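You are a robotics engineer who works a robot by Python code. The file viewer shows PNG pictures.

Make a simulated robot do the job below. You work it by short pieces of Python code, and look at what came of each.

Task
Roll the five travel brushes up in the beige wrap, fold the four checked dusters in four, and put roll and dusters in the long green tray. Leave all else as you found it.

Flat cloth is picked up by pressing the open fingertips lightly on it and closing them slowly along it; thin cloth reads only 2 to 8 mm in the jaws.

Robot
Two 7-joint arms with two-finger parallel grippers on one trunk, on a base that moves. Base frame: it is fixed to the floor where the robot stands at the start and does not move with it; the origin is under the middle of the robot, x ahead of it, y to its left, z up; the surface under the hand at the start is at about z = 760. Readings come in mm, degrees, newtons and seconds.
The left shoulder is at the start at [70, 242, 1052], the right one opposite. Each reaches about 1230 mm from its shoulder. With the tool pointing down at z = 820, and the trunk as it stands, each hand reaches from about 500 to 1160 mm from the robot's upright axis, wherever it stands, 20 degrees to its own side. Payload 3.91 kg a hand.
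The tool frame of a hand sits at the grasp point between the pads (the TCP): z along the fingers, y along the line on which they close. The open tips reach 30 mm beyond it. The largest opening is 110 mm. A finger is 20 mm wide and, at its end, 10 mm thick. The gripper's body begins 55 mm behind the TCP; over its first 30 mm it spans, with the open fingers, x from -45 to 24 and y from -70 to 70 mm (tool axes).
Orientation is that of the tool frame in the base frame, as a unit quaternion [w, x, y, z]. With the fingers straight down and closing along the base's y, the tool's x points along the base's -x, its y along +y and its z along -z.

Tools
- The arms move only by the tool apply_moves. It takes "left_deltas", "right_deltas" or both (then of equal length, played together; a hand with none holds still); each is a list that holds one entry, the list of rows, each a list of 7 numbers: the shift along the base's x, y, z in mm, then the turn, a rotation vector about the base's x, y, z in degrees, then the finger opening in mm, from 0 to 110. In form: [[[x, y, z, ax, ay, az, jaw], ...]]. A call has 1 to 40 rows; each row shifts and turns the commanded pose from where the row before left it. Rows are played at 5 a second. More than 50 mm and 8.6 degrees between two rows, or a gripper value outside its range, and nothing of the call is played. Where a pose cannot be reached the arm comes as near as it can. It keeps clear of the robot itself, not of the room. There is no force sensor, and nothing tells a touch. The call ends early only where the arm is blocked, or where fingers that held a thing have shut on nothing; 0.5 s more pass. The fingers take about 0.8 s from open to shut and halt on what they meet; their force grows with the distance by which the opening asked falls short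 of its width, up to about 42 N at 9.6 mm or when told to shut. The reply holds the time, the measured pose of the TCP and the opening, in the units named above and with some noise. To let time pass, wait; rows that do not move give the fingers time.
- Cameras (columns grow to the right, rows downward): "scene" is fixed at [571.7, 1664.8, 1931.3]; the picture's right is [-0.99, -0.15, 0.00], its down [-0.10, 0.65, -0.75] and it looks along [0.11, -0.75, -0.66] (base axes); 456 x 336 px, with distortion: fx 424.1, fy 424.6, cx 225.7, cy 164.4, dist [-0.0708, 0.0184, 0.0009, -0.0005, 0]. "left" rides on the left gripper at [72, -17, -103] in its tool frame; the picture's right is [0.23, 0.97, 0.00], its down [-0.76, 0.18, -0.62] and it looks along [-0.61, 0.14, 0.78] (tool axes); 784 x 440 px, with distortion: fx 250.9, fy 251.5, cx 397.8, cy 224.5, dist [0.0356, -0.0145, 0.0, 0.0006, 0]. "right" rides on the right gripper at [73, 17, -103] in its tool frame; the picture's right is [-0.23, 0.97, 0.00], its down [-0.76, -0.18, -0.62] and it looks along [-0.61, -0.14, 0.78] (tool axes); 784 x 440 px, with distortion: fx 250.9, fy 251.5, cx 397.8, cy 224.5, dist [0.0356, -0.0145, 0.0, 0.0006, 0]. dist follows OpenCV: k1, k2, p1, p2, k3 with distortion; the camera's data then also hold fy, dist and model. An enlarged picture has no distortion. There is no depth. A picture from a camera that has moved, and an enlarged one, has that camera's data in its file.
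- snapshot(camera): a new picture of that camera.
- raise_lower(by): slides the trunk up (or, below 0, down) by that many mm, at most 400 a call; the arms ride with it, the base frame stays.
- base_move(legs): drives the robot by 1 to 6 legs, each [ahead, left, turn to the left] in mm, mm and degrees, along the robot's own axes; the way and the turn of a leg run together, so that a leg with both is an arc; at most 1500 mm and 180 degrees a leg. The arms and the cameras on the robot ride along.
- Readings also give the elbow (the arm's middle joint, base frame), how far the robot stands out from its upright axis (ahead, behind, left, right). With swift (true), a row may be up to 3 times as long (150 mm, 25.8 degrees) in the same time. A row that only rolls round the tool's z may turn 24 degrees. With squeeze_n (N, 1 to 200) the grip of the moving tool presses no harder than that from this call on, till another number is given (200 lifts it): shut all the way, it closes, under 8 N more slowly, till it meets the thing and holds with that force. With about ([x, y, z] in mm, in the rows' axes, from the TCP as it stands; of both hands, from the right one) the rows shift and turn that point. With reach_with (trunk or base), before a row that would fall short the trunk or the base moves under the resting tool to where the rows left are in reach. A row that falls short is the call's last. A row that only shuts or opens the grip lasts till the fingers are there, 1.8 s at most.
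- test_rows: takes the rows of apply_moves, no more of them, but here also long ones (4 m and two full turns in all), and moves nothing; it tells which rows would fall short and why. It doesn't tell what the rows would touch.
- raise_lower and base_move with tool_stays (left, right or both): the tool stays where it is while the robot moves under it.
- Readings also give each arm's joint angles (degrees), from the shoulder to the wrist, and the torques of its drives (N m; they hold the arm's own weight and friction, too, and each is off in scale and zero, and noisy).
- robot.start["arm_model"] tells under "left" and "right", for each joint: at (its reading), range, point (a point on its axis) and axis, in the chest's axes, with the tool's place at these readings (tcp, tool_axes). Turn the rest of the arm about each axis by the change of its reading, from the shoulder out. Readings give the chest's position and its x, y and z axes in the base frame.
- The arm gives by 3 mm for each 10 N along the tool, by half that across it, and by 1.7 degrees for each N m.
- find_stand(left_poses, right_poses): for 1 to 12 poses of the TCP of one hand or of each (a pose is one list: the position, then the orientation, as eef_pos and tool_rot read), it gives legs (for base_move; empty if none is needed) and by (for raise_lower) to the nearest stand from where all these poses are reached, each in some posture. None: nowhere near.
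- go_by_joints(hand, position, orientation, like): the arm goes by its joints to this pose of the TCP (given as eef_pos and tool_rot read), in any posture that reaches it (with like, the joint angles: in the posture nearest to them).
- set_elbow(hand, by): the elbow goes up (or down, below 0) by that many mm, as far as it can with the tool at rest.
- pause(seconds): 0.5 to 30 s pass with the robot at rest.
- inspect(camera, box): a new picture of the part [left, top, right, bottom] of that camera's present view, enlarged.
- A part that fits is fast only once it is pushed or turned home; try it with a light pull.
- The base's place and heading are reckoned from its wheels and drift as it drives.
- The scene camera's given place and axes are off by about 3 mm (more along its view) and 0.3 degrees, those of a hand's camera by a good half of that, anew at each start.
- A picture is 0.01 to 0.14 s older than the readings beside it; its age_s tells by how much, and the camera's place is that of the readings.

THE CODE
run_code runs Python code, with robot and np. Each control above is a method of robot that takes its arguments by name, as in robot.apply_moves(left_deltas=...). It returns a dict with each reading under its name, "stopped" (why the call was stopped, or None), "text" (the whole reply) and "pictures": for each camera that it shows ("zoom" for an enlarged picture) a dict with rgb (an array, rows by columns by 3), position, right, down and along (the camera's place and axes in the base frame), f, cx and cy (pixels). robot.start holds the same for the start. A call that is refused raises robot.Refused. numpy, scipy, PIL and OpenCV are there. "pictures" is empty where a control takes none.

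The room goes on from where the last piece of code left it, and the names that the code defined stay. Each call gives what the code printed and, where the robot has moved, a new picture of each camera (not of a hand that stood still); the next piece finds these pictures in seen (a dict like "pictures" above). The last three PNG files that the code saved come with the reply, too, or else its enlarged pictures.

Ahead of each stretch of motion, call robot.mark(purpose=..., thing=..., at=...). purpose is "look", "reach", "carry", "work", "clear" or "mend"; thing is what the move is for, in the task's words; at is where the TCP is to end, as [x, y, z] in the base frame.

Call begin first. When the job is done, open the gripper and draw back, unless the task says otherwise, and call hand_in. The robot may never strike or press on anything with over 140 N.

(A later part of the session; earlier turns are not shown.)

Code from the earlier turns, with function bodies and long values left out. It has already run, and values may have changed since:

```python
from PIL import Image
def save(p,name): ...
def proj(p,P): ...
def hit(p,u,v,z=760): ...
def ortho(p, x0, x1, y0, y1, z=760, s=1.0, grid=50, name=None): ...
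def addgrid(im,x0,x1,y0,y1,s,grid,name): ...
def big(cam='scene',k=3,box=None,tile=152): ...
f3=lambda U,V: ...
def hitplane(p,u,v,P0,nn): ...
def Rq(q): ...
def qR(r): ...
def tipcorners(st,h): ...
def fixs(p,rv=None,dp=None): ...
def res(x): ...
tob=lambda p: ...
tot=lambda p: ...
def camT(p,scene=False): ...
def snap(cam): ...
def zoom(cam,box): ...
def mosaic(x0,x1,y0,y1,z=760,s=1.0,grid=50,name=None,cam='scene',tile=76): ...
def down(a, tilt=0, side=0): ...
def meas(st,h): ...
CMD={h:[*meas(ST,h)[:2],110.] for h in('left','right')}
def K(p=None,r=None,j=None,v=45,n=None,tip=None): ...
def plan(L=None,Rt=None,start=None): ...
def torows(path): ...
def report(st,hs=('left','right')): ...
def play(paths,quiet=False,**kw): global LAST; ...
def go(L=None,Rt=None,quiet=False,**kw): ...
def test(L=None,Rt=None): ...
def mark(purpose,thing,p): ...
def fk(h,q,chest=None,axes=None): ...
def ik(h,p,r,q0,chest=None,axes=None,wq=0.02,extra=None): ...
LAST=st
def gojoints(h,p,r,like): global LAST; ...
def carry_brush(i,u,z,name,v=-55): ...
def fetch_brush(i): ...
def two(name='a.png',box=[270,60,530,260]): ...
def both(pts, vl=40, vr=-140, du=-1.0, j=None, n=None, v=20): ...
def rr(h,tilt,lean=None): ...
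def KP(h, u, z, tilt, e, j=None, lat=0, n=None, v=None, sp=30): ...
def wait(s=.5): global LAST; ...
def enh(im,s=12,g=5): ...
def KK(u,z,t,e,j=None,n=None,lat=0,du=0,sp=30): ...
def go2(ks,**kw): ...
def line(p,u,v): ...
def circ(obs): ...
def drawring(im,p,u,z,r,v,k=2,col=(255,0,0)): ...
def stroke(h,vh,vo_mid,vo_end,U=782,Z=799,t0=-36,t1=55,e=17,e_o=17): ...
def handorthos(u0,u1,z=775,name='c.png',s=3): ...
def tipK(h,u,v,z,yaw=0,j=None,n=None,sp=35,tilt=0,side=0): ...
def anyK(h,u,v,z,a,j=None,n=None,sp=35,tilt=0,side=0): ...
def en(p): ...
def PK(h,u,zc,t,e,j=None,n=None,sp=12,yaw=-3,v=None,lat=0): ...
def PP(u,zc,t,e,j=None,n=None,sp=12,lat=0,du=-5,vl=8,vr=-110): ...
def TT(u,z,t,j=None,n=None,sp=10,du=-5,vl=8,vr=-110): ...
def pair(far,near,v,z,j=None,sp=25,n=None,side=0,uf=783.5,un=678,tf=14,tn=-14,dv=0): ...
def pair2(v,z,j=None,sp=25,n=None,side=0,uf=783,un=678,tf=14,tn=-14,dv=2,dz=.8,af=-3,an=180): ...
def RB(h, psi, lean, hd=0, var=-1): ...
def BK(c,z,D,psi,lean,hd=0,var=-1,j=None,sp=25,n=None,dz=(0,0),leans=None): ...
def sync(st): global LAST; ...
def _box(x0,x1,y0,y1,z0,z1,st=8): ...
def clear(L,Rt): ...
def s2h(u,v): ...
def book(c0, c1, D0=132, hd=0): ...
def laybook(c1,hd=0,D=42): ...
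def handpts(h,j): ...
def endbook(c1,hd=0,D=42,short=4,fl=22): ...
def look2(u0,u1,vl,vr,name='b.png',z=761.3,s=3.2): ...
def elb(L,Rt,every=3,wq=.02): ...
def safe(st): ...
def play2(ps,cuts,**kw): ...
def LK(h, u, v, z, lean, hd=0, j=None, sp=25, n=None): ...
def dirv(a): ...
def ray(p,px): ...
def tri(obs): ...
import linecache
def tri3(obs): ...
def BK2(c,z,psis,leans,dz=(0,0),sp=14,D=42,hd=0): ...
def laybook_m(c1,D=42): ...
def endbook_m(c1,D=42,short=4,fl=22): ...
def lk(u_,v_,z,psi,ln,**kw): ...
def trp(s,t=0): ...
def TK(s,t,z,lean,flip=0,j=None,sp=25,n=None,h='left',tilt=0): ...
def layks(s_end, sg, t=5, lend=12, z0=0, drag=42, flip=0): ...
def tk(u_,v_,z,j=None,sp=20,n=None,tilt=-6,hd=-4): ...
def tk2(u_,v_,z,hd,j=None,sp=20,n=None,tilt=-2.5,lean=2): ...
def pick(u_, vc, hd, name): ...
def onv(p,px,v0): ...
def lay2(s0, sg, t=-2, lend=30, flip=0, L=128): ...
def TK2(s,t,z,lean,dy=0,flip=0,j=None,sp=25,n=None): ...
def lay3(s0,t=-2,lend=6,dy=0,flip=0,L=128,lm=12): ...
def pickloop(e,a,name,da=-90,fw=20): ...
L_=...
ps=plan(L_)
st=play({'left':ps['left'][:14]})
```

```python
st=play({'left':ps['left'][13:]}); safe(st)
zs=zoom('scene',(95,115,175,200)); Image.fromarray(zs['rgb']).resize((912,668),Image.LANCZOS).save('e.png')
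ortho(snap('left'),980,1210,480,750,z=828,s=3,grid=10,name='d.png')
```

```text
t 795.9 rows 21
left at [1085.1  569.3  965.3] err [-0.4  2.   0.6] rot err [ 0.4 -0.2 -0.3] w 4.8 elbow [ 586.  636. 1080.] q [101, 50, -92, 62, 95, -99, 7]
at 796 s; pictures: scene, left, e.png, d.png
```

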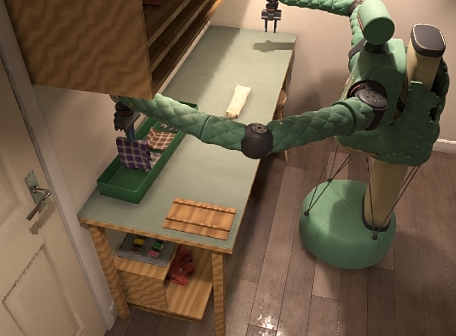

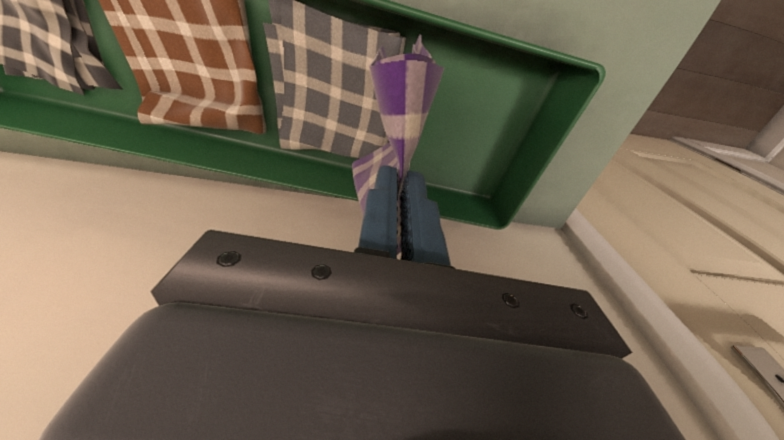

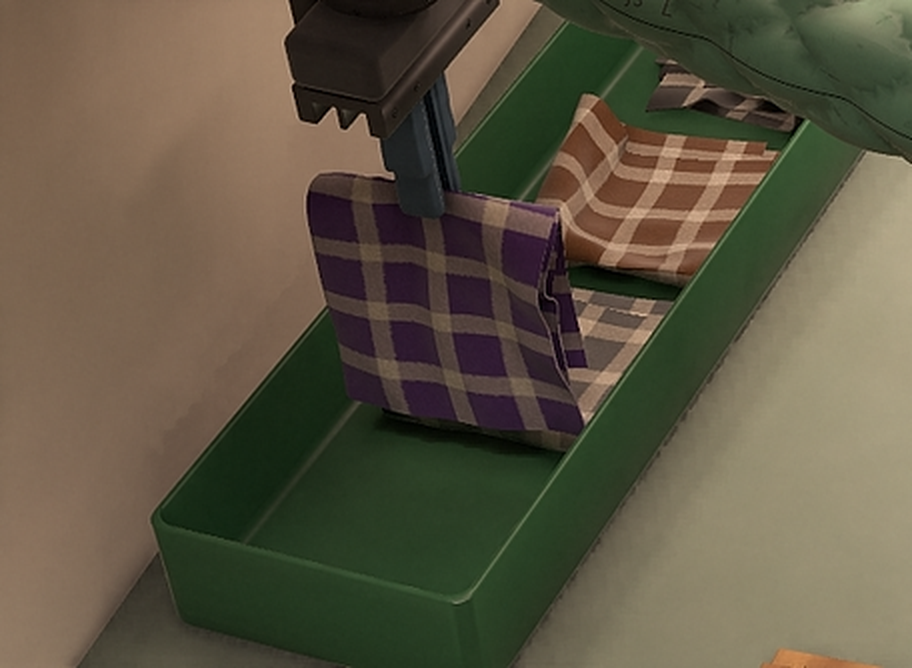

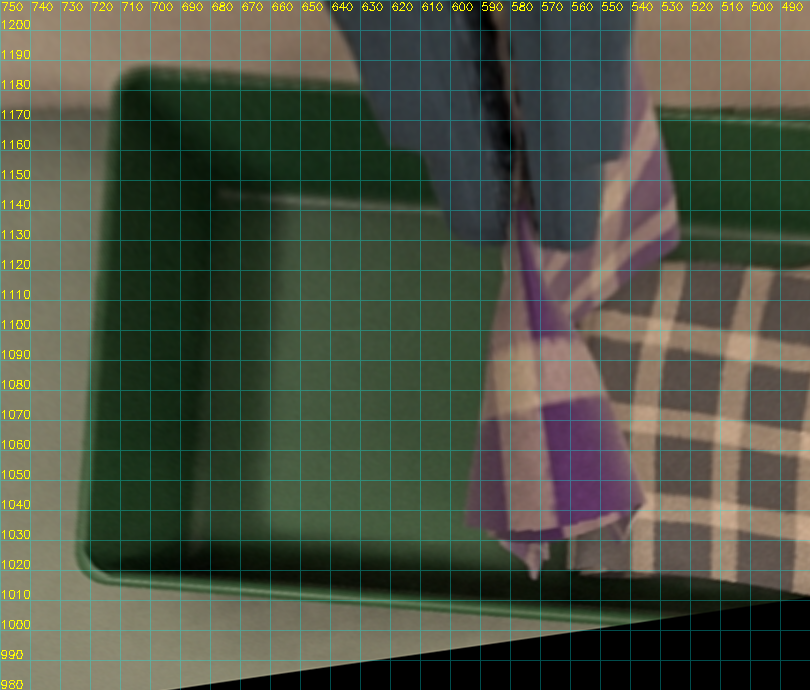

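```python
L_=lay3(456,-2,lend=2,flip=1,L=123,lm=14); test(L_,[K()])
mark('carry','purple duster',(*trp(580,-2),806))
st=go(L_); safe(st)
Image.fromarray(snap('left')['rgb']).save('c.png')
mark('clear','purple duster',(*trp(560,-2),895))
L_=[TK2(575,-2,779,1,flip=1,j=16,n=3),TK2(577,-2,806,0,flip=1,j=19,sp=13),TK2(560,-2,865,0,flip=1,j=30,sp=25)]
st=go(L_); safe(st)
Image.fromarray(zoom('scene',(92,105,195,205))['rgb']).resize((912,668),Image.LANCZOS).save('e.png')
ortho(snap('left'),980,1200,380,740,z=768,s=3,grid=10,name='d.png')
```

```text
14 every row is in reach
t 801.7 rows 14
left at [1095.3  688.5  806.9] err [-0.3  2.6  1.2] rot err [ 0.3 -0.1 -0.2] w 4.8 elbow [ 591.  638. 1016.] q [92, 50, -94, 49, 94, -88, -7]
t 803.8 rows 8
left at [1094.2  668.1  895.6] err [0.1 2.2 0.9] rot err [ 0.1  0.2 -0.3] w 29.9 elbow [ 588.  638. 1056.] q [98, 50, -95, 52, 93, -94, -4]
at 804 s; pictures: scene, left, c.png, e.png, d.png
```

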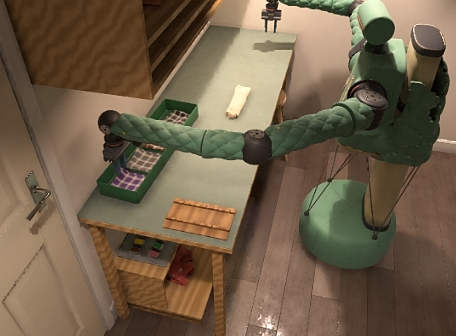

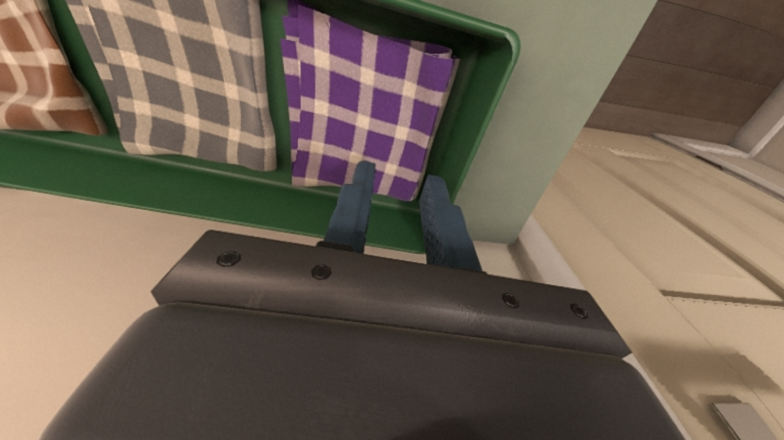

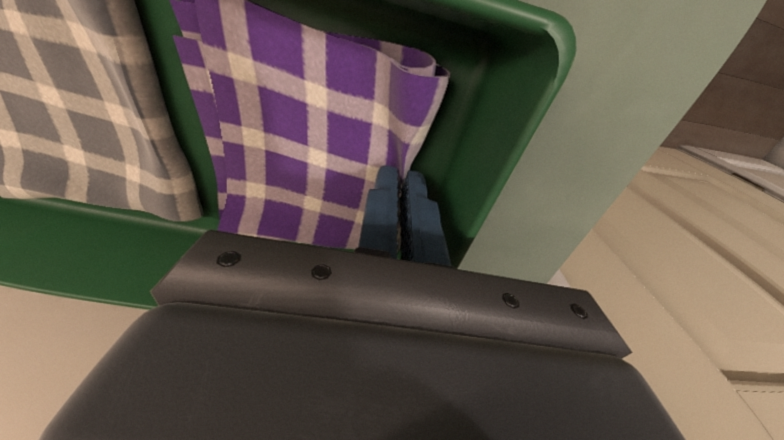

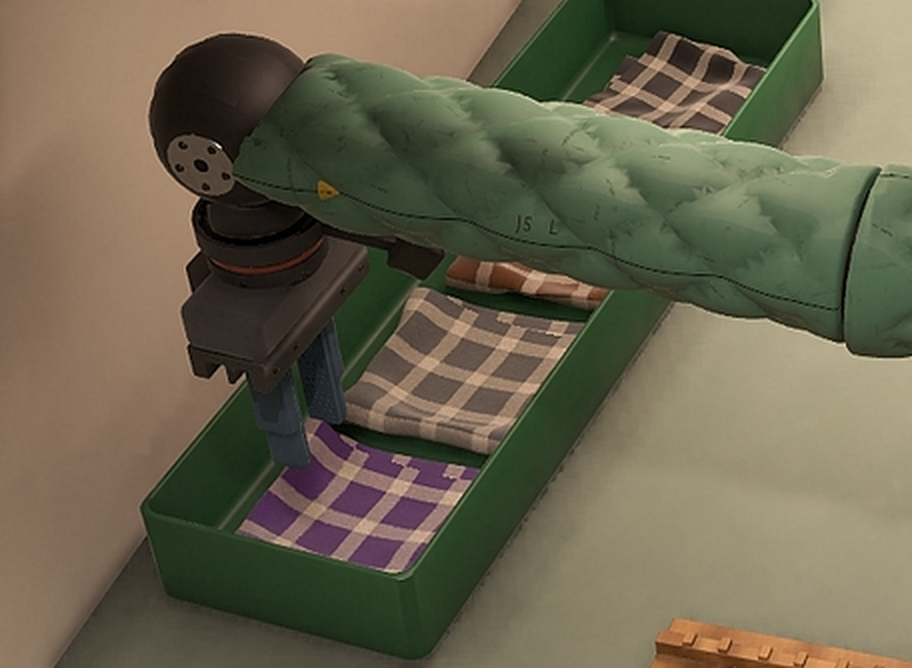

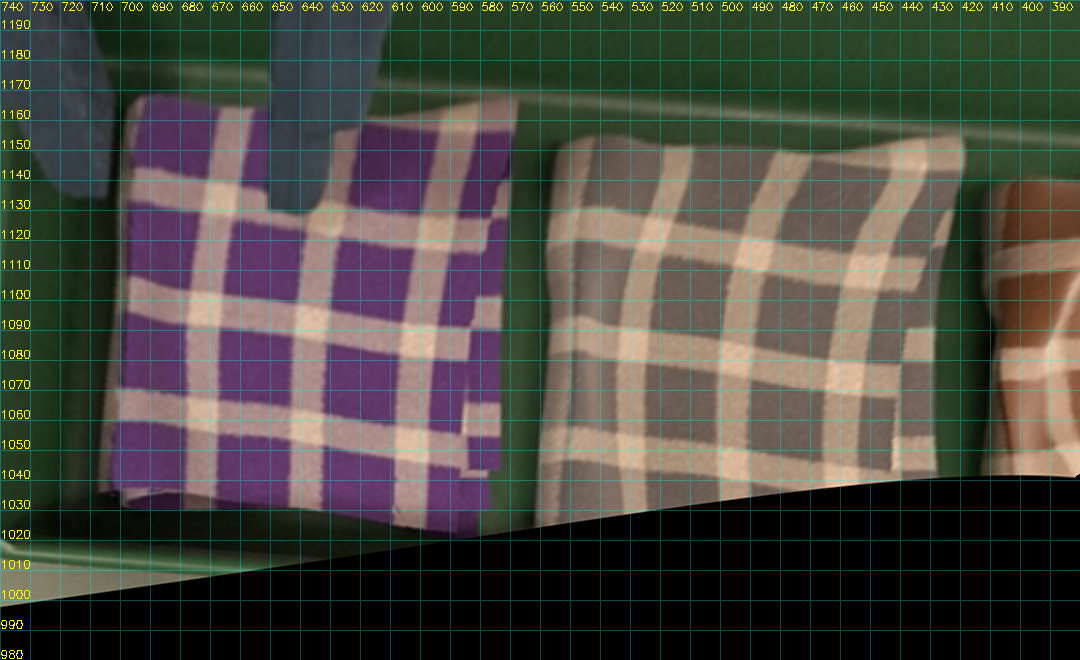

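```python
L_=[anyK('left',1075,480,875,140,j=50,sp=40),anyK('left',1060,285,862,95,j=80,sp=40)]
R_=[anyK('right',780,-480,885,-88,j=60,sp=45),anyK('right',800,-260,875,-90,j=84,sp=45)]
test(L_,R_); clear(L_,R_)
mark('reach','roll',(1060,285,892))
st=go(L_,R_); safe(st)
Image.fromarray(zoom('left',(270,130,560,300))['rgb']).resize((1176,664),Image.LANCZOS).save('c.png')
ortho(snap('left'),950,1170,90,320,z=770,s=3.5,grid=10,name='d.png')
```

```text
11 every row is in reach
gap [1230, 1176, 1098, 1010, 923, 845, 770, 693, 620, 554, 500, 463]
low [865, 867, 869, 872, 874, 875, 874, 872, 869, 866, 863, 862]
t 807.2 rows 11
left at [1059.2  284.7  892.2] err [-0.8  2.3  0.5] rot err [ 0.4 -0.3 -0.4] w 79.9 elbow [ 643.  577. 1063.] q [98, 41, -93, 82, 95, -92, -45]
right at [ 801.  -260.8  905. ] err [ 0.3  0.5 -0.2] rot err [-0.3  0.2  0.2] w 84.3 elbow [ 517. -674. 1154.] q [120, 57, -114, 122, 104, -83, -30]
at 807 s; pictures: scene, right, left, c.png, d.png
```

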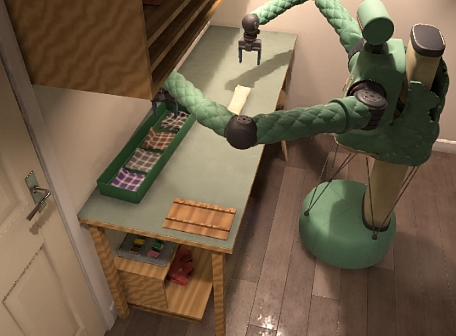

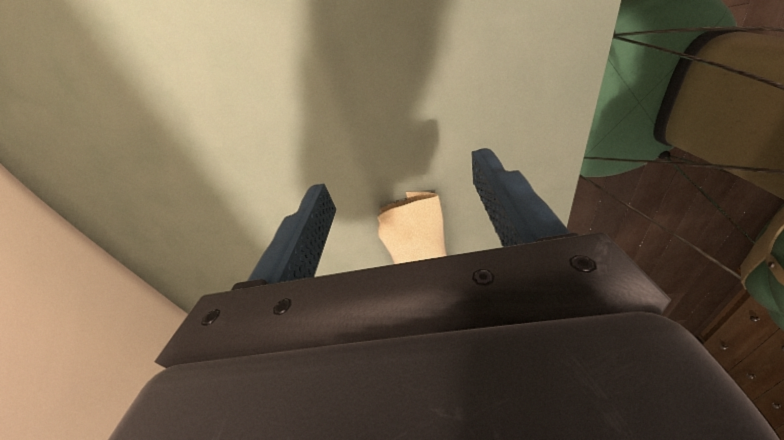

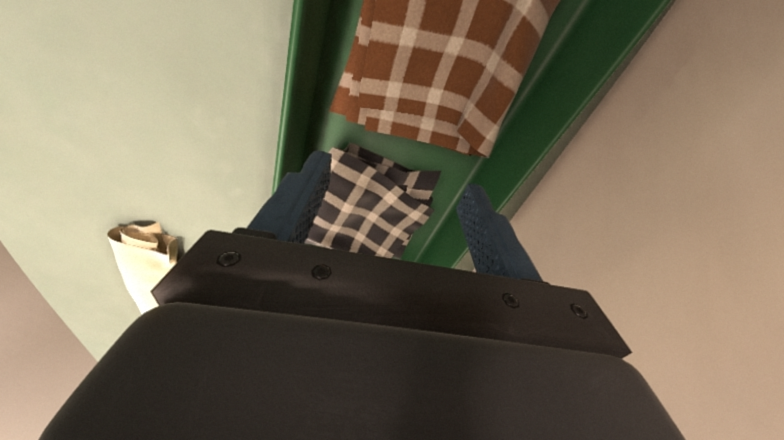

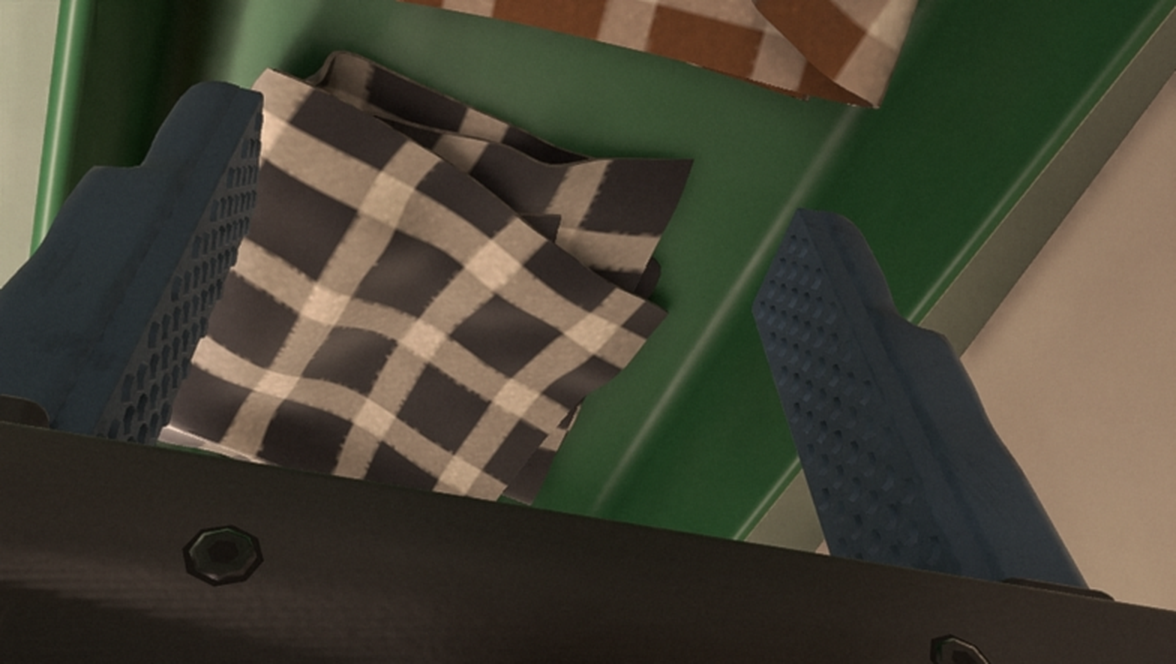

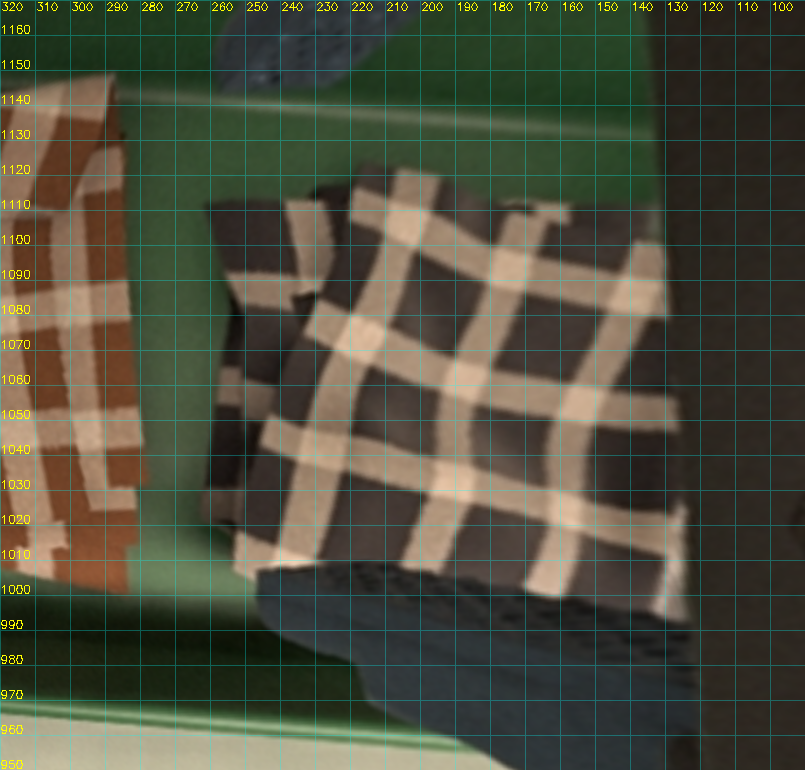

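```python
import inspect as _i
pr=snap('right'); pl=snap('left'); ps_=snap('scene')
Image.fromarray(np.vstack([pl['rgb'],pr['rgb']])).save('a.png')
a=ortho(pr,700,950,-260,140,z=775,s=2.4,grid=20,name='b.png')
m=mosaic(640,1220,-320,860,z=770,s=1.1,grid=50,name='c.png')
report(LAST)
```

```text
left at [1059.2  284.7  892.2] err [-0.8  2.3  0.5] rot err [ 0.4 -0.3 -0.4] w 79.9 elbow [ 643.  577. 1063.] q [98, 41, -93, 82, 95, -92, -45]
right at [ 801.  -260.8  905. ] err [ 0.3  0.5 -0.2] rot err [-0.3  0.2  0.2] w 84.3 elbow [ 517. -674. 1154.] q [120, 57, -114, 122, 104, -83, -30]
at 807 s; pictures: a.png, b.png, c.png
```

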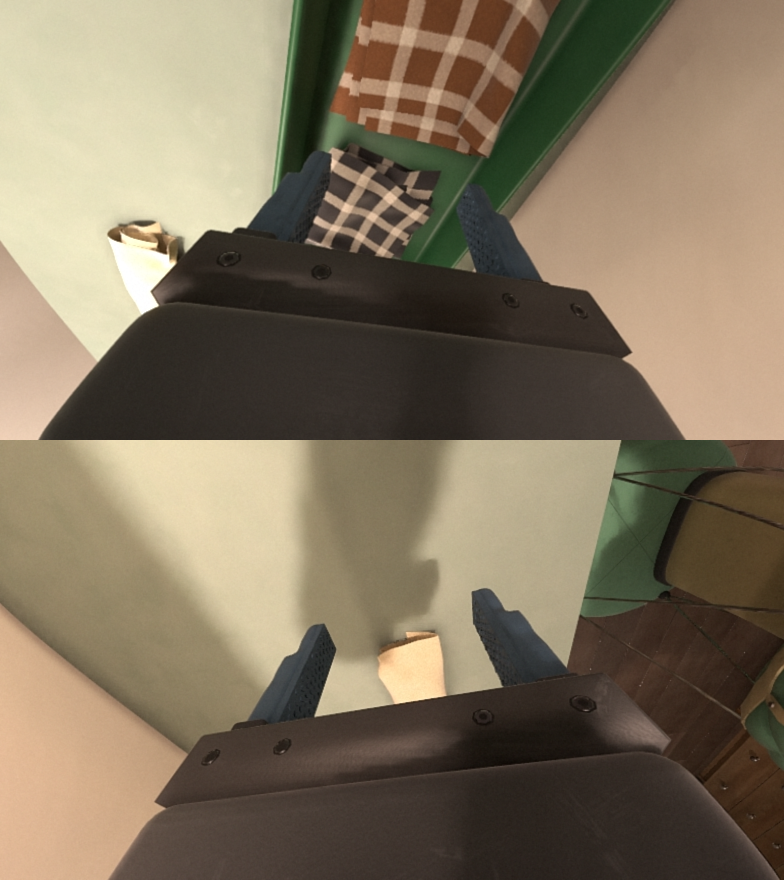

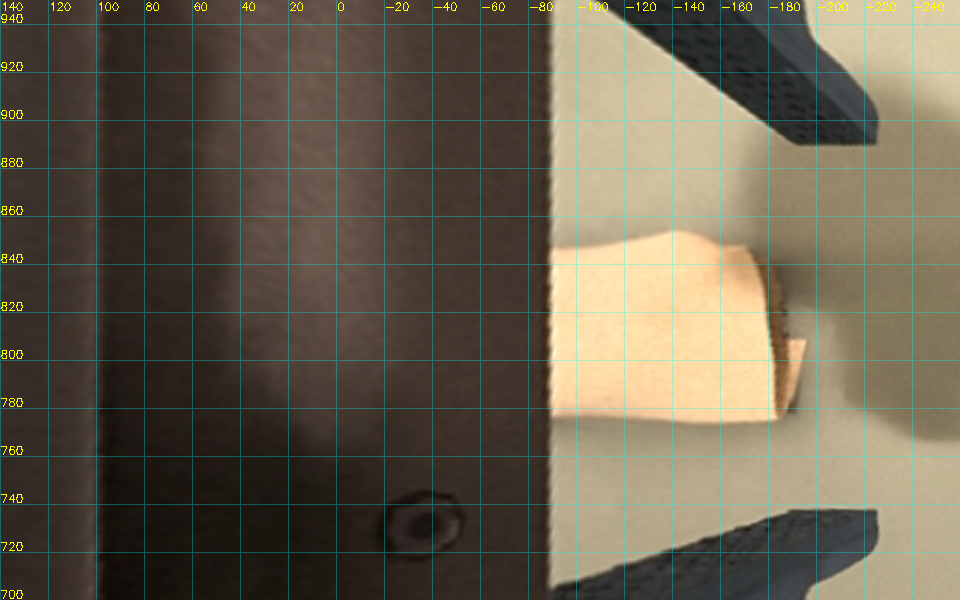

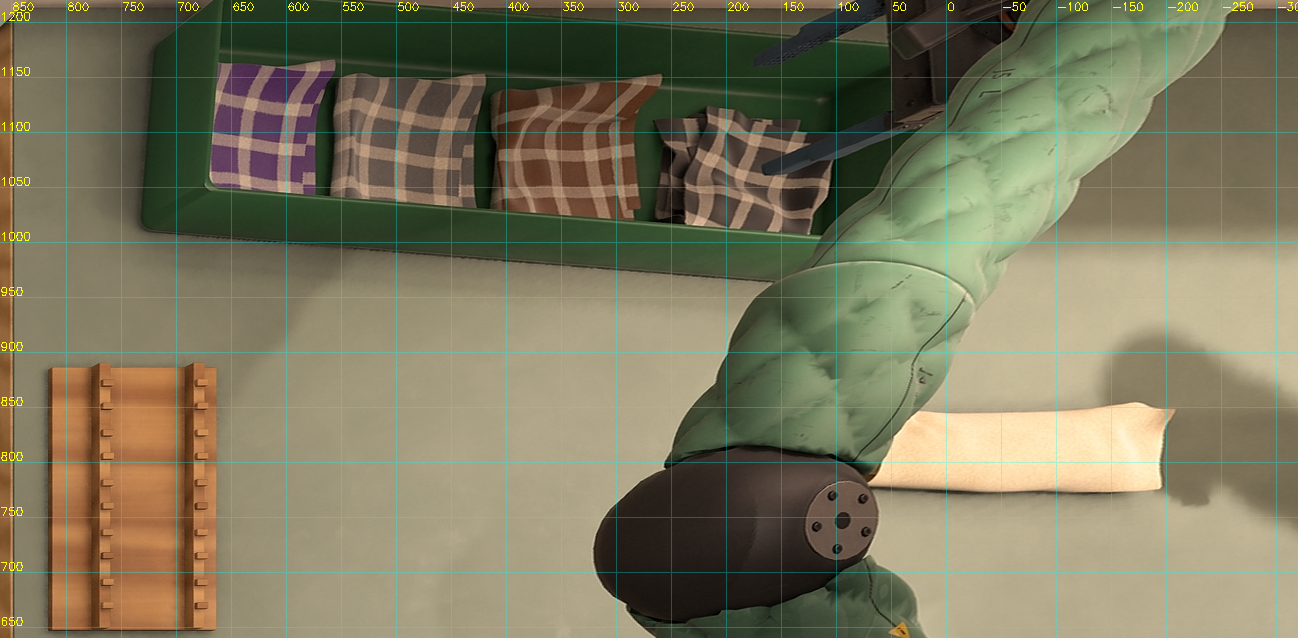

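```python
z1=zoom('left',[280,110,470,270]); Image.fromarray(z1['rgb']).save('a.png')
m=mosaic(970,1160,70,300,z=772,s=4,grid=20,name='b.png')
z2=zoom('left',[80,200,220,320]); Image.fromarray(z2['rgb']).save('c.png')
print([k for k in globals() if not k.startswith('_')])
```

```text
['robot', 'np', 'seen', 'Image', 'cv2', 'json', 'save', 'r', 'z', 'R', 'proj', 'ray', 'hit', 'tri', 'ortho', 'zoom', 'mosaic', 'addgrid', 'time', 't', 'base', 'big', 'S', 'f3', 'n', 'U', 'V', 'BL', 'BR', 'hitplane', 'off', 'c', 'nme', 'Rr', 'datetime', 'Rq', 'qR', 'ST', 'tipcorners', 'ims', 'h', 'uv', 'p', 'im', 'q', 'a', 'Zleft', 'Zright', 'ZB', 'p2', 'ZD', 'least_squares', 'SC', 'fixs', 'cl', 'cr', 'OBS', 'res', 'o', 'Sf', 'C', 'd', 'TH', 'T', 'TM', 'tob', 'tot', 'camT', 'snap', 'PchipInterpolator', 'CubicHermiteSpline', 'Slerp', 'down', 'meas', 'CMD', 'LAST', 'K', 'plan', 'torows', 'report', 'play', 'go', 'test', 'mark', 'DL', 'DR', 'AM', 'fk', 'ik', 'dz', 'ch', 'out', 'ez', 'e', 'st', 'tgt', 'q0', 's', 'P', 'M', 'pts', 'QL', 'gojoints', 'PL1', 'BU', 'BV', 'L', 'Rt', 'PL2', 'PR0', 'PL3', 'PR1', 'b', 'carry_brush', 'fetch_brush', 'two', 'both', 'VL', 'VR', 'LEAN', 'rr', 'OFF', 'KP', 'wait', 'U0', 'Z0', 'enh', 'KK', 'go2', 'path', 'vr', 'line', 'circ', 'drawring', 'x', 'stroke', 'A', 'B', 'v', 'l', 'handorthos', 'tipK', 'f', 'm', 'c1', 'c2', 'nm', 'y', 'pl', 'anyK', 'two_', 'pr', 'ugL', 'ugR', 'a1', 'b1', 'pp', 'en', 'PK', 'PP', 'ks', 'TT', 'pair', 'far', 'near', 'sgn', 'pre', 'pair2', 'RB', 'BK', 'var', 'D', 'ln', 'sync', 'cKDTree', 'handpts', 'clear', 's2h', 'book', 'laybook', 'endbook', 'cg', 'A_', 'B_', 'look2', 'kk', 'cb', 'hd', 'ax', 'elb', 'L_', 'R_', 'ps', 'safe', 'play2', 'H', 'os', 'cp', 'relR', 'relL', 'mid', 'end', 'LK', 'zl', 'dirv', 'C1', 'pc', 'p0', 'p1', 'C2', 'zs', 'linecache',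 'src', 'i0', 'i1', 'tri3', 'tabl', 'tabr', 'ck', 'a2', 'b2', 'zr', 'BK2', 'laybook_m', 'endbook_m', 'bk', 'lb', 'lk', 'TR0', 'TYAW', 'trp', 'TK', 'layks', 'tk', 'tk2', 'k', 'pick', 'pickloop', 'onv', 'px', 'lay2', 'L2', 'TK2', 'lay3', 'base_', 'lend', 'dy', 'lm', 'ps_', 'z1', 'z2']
at 807 s; pictures: a.png, b.png, c.png
```

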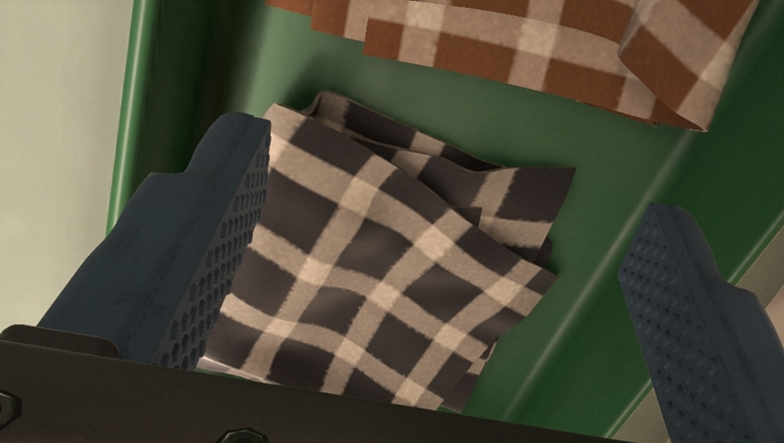

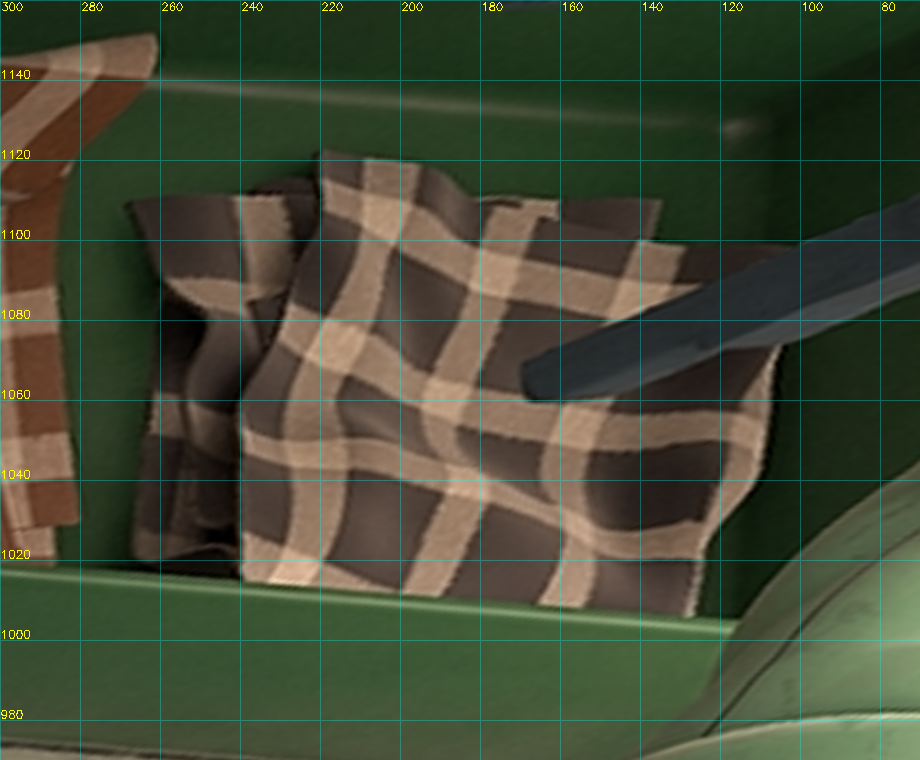

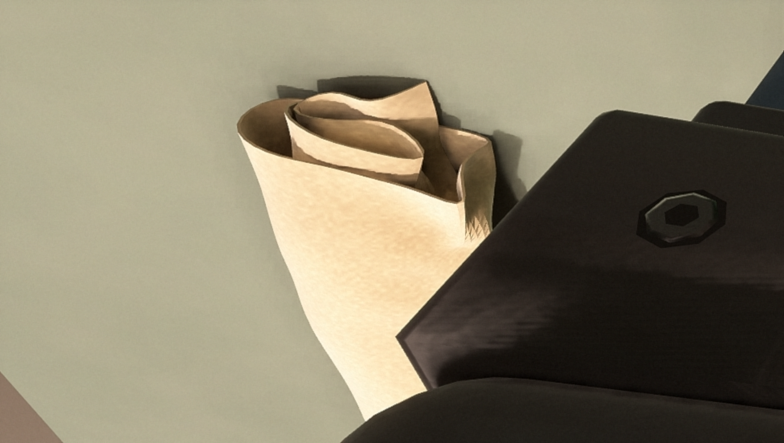

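```python
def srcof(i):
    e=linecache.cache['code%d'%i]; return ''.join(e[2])
tot_=0
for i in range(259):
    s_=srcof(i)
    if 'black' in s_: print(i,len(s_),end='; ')
print()
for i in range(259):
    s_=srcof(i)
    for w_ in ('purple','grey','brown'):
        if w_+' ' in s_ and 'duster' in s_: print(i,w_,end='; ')
```

```text
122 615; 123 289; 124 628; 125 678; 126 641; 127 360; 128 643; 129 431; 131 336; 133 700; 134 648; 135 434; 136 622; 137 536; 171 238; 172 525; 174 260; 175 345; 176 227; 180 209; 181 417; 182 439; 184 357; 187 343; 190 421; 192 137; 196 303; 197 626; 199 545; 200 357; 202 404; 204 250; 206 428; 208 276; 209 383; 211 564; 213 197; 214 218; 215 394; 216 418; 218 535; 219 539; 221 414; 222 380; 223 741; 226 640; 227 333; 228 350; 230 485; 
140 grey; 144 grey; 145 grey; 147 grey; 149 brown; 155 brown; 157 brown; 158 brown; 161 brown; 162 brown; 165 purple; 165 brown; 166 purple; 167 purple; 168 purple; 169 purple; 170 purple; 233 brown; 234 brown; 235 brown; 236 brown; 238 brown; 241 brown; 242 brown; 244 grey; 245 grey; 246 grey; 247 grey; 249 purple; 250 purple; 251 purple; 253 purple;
at 807 s; pictures: none, as the robot has not moved
```

```python
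zl=zoom('left',[320,135,450,235]); Image.fromarray(enh(zl['rgb']) if False else np.clip((zl['rgb']/255.)**.65*255,0,255).astype(np.uint8)).resize((zl['rgb'].shape[1]*2,zl['rgb'].shape[0]*2),Image.LANCZOS).save('a.png')
sc=snap('scene'); uv=proj(sc,np.array([[1060,190,772.]]))[0]; print(uv)
zs=zoom('scene',[uv[0]-24,uv[1]-20,uv[0]+24,uv[1]+16]); Image.fromarray(np.clip((zs['rgb']/255.)**.65*255,0,255).astype(np.uint8)).resize((zs['rgb'].shape[1]*3,zs['rgb'].shape[0]*3),Image.LANCZOS).save('b.png')
print(zl['rgb'].shape,zs['rgb'].shape, zl['position'])
ortho(zl,980,1150,140,310,z=770,s=5,grid=10,name='c.png')
```

```text
[174.65448982 120.81315094]
(443, 784, 3) (334, 456, 3) [1036.39969815  354.90892589  995.9       ]
at 807 s; pictures: a.png, b.png, c.png
```

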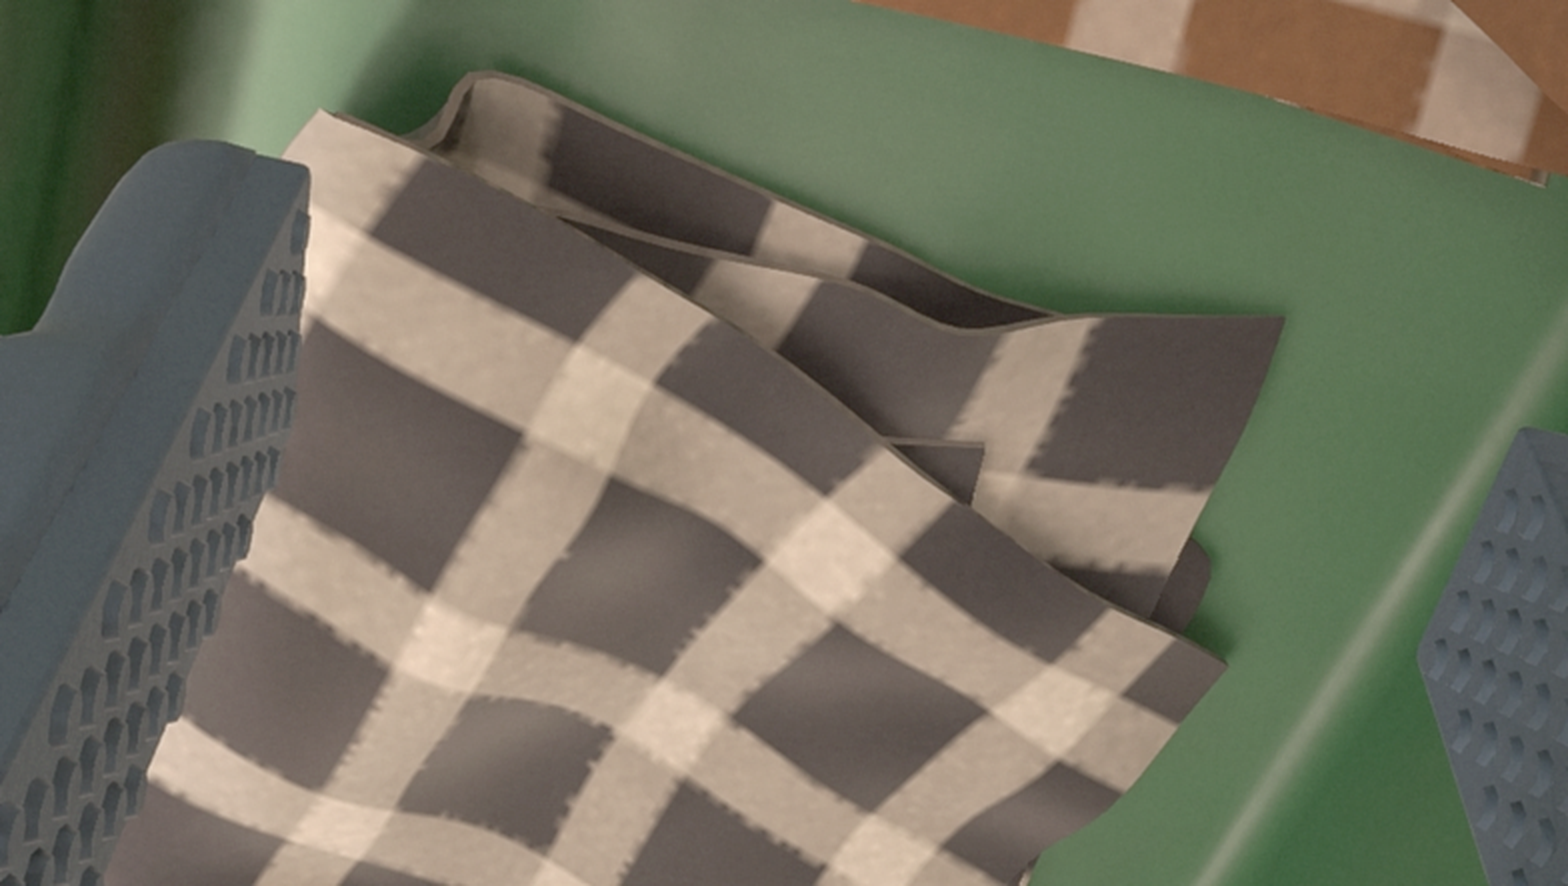

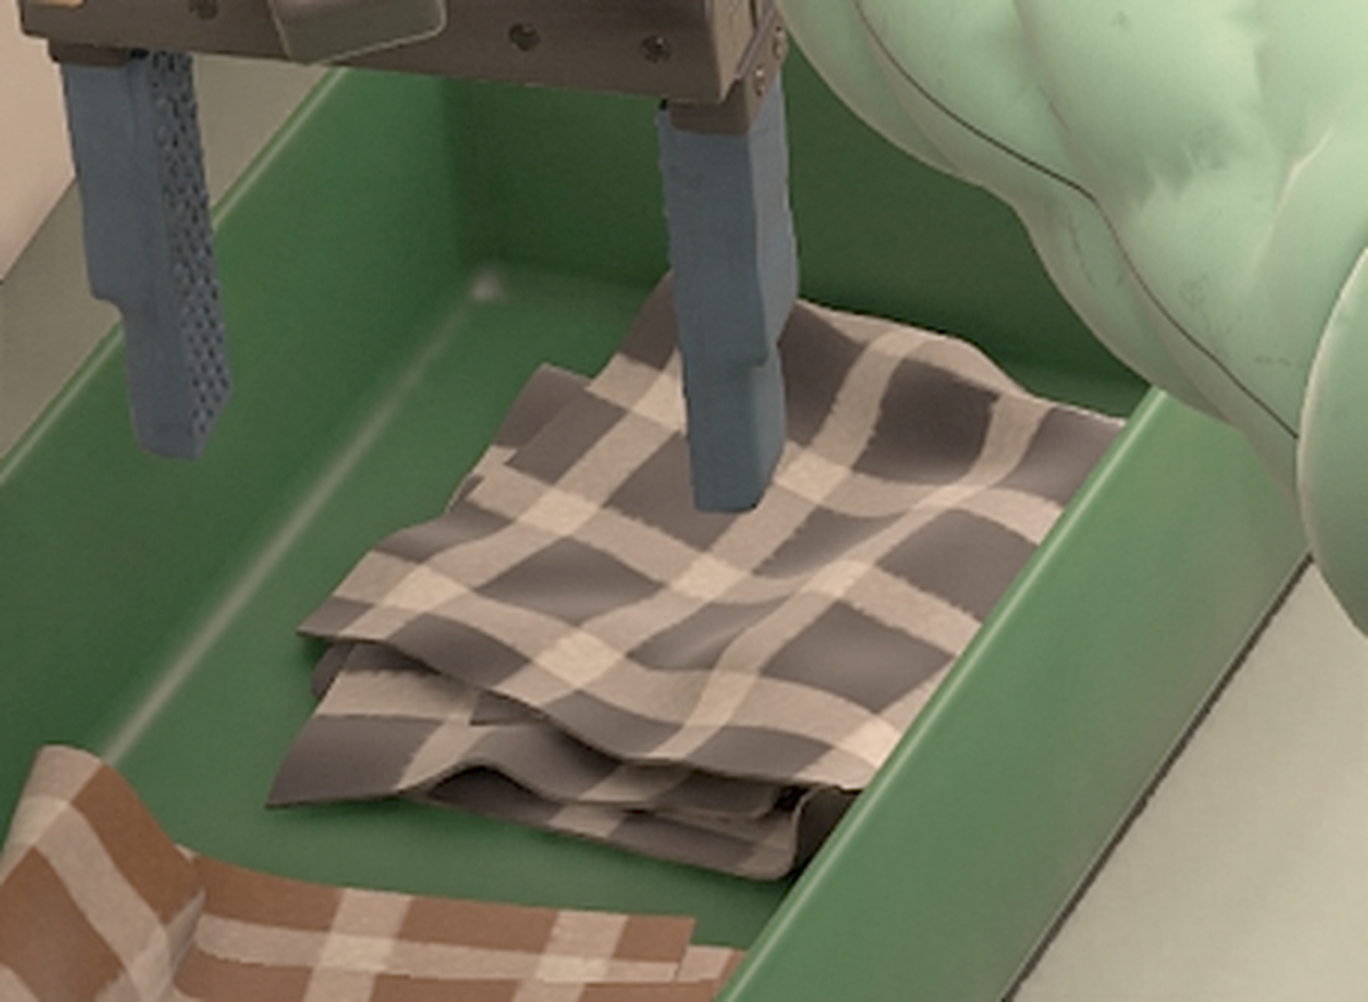

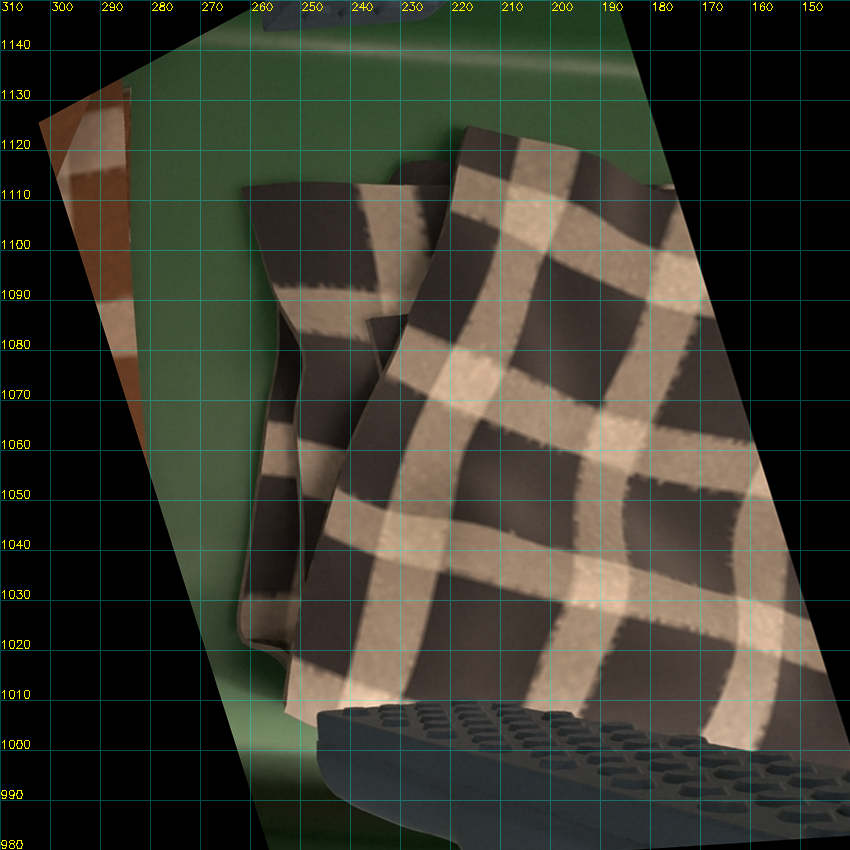

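```python
for nm,a,b in [('L1',(1227,665),(298,630)),('L3',(1285,317),(266,806)),('L2',(984,443),(470,722)),('x1',(1060,705),(420,588)),('x2',(835,555),(572,655)),('x3',(600,405),(715,700)),('x4',(445,645),(845,578)),('x5',(675,725),(705,580)),('x6',(880,860),(555,512)),('L4r',(1210,570),(313,690)),('sp',(480,72),(785,878))]:
    A_=(a[0]/2,a[1]/2); B_=(b[0]/3,b[1]/3)
    P=tri3([(zl,A_),(zs,B_)]); print(nm,P.round(1),(proj(zl,P)*2).round(),(proj(zs,P)*3).round(), [hit(zl,A_,z_).round(1)[:2].tolist() for z_ in (768,778,788)])
print(trp(110,81),trp(110,-81),trp(0,81),trp(0,-81))
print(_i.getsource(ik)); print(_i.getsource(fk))
```

```text
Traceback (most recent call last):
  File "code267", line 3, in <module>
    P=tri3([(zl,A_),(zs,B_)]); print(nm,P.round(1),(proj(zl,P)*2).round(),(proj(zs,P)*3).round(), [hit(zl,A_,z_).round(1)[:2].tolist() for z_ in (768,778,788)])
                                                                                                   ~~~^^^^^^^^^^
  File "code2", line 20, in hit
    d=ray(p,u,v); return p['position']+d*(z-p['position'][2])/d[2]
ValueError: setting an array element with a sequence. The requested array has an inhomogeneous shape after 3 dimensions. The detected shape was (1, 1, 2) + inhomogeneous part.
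at 807 s; pictures: none, as the robot has not moved
```

```python
for nm,a,b in [('L1',(1227,665),(298,630)),('L3',(1285,317),(266,806)),('L2',(984,443),(470,722)),('x1',(1060,705),(420,588)),('x2',(835,555),(572,655)),('x3',(600,405),(715,700)),('x4',(445,645),(845,578)),('x5',(675,725),(705,580)),('x6',(880,860),(555,512)),('L4r',(1210,570),(313,690)),('sp',(480,72),(785,878))]:
    A_=(a[0]/2,a[1]/2); B_=(b[0]/3,b[1]/3)
    P=tri3([(zl,A_),(zs,B_)]); print(nm,P.round(1),(proj(zl,P)*2).round(),(proj(zs,P)*3).round(), [hit(zl,*A_,z_).round(1)[:2].tolist() for z_ in (768,778,788)])
print(trp(110,81),trp(110,-81),trp(0,81),trp(0,-81))
```

```text
L1 [1125.1  214.6  767.4] [1221.  665.] [294. 630.] [[1125.6, 215.1], [1121.7, 221.2], [1117.8, 227.4]]
L3 [1113.9  259.1  764.3] [1279.  317.] [263. 806.] [[1113.3, 260.8], [1109.9, 264.9], [1106.5, 269.0]]
L2 [1085.4  236.7  770.7] [978. 444.] [467. 723.] [[1086.5, 235.6], [1084.3, 240.9], [1082.1, 246.1]]
x1 [1105.4  206.8  774. ] [1054.  706.] [416. 589.] [[1107.9, 203.1], [1104.8, 209.7], [1101.6, 216.4]]
x2 [1073.   219.6  774.6] [831. 556.] [570. 656.] [[1074.5, 215.9], [1072.8, 222.0], [1071.1, 228.1]]
x3 [1042.2  233.5  780.3] [594. 408.] [712. 702.] [[1043.1, 227.1], [1042.8, 232.7], [1042.5, 238.3]]
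x4 [1031.9  198.   781.9] [437. 651.] [840. 583.] [[1032.4, 188.9], [1032.6, 196.2], [1032.8, 203.5]]
x5 [1062.1  185.2  768.1] [672. 727.] [703. 582.] [[1062.4, 185.5], [1061.3, 192.9], [1060.2, 200.4]]
x6 [1093.9  171.8  767.8] [879. 860.] [555. 513.] [[1093.9, 172.0], [1091.4, 180.0], [1088.9, 188.0]]
L4r [1119.3  224.2  762.7] [1203.  570.] [309. 690.] [[1118.2, 227.4], [1114.6, 233.0], [1111.0, 238.6]]
sp [1021.9  259.9  766.2] [473.  75.] [781. 880.] [[1022.6, 261.1], [1023.2, 265.2], [1023.8, 269.3]]
[1142.6281145   213.52380985] [981.09693128 225.83952538] [1134.26559161  103.84214224] [972.73440839 116.15785776]
at 807 s; pictures: none, as the robot has not moved
```

```python
cL=np.array([1125.,215.5]); pc=cL+25*dirv(164)+14*dirv(253); print(pc)
L_=[anyK('left',1085,228,825,82,j=44,sp=30),anyK('left',pc[0],pc[1],789,74,j=34,sp=16)]
out_=[anyK('left',pc[0],pc[1],766,74),anyK('left',1085,200,830,76,sp=20),anyK('left',1045,190,940,80,tilt=-10,sp=28),anyK('left',960,230,1010,85,tilt=-32,sp=30),anyK('left',840,320,1070,90,tilt=-42,sp=35),anyK('left',760,370,1095,90,tilt=-42,sp=30)]
test(L_+out_,[K()]); elb(L_+out_,None,every=3)
mark('mend','black duster',(pc[0],pc[1],819))
st=go(L_); safe(st)
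ortho(snap('left'),1040,1160,150,290,z=769,s=6,grid=10,name='c.png')
```

```text
[1096.87525374  209.00266731]
26 every row is in reach
left 0 [1060.  282.  892.] elbow [ 649.  567. 1060.] wrist [1060.  282. 1082.] [97, 41, -93, 80, 95, -92, -46] 0.0
left 3 [1088.  220.  848.] elbow [ 685.  516. 1041.] wrist [1088.  220. 1038.] [94, 34, -94, 76, 94, -89, -59] 0.0
left 6 [1097.  206.  796.] elbow [ 694.  502. 1016.] wrist [1097.  206.  986.] [91, 32, -95, 74, 92, -86, -65] 0.0
left 9 [1086.  198.  854.] elbow [ 691.  505. 1043.] wrist [1086.  198. 1044.] [95, 33, -93, 76, 94, -90, -62] 0.0
left 12 [1061.  190.  931.] elbow [ 673.  528. 1080.] wrist [1041.  190. 1119.] [99, 36, -92, 83, 92, -90, -55] 0.0
left 15 [1014.  194.  993.] elbow [ 637.  572. 1106.] wrist [ 959.  194. 1175.] [103, 41, -90, 95, 87, -87, -45] 0.0
left 18 [ 940.  229. 1037.] elbow [ 568.  641. 1111.] wrist [ 839.  229. 1198.] [106, 51, -88, 112, 77, -83, -34] 0.0
left 21 [ 863.  286. 1075.] elbow [ 488.  700. 1106.] wrist [ 744.  286. 1224.] [109, 62, -86, 122, 75, -83, -31] 0.0
left 24 [ 783.  341. 1104.] elbow [ 401.  743. 1091.] wrist [ 656.  341. 1245.] [112, 72, -83, 130, 78, -84, -32] 0.0
left 26 [ 740.  367. 1117.] elbow [ 356.  758. 1080.] wrist [ 613.  367. 1258.] [114, 77, -81, 133, 82, -86, -34] 0.0
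t 808.8 rows 6
left at [1096.2  208.2  819.2] err [-0.7  1.8  0.5] rot err [ 0.   0.2 -0.4] w 33.7 elbow [ 689.  514. 1027.] q [92, 33, -93, 76, 92, -88, -65]
at 809 s; pictures: scene, left, c.png
```

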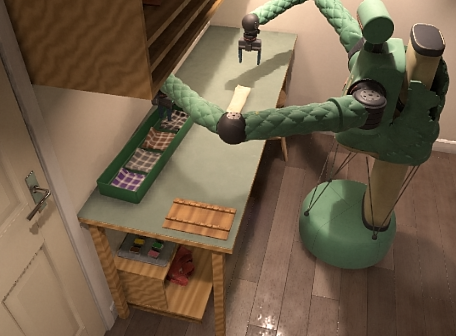

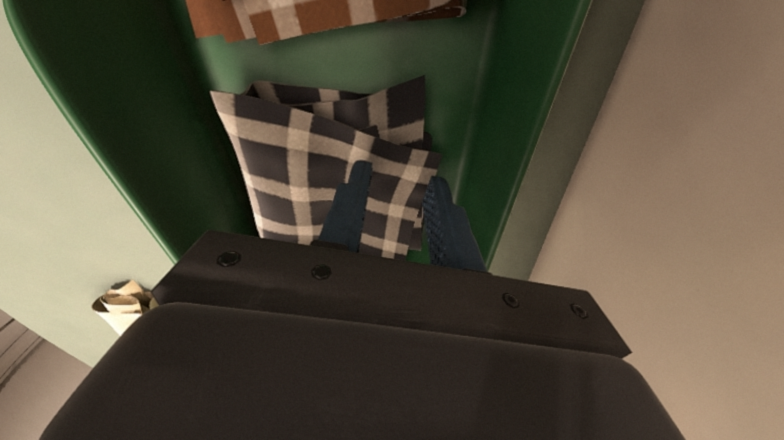

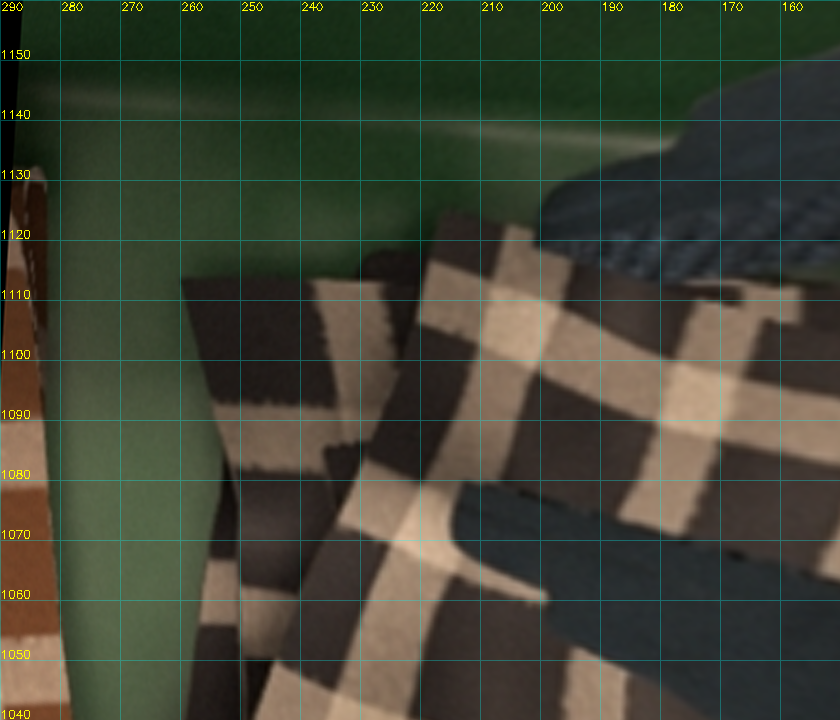

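```python
pc=np.array([1098.5,207.5])
mark('mend','black duster',(pc[0],pc[1],796))
st=go([anyK('left',pc[0],pc[1],766.2,74,j=34,sp=11)])
CMD['left'][2]=32
st=go([K(j=1,n=8)])
Image.fromarray(zoom('left',(290,60,500,250))['rgb']).resize((1176,664),Image.LANCZOS).save('c.png')
```

```text
t 810.0 rows 3
left at [1097.5  207.2  798.2] err [-1.   2.3  2.3] rot err [ 0.   0.2 -0.2] w 33.7 elbow [ 690.  511. 1016.] q [91, 33, -93, 75, 91, -88, -65]
t 813.2 rows 8
left at [1097.7  206.7  798.4] err [-0.8  1.8  2.5] rot err [ 0.1 -0.2 -0.2] w 2.0 elbow [ 690.  512. 1015.] q [91, 33, -93, 75, 91, -87, -64]
at 813 s; pictures: scene, left, c.png
```

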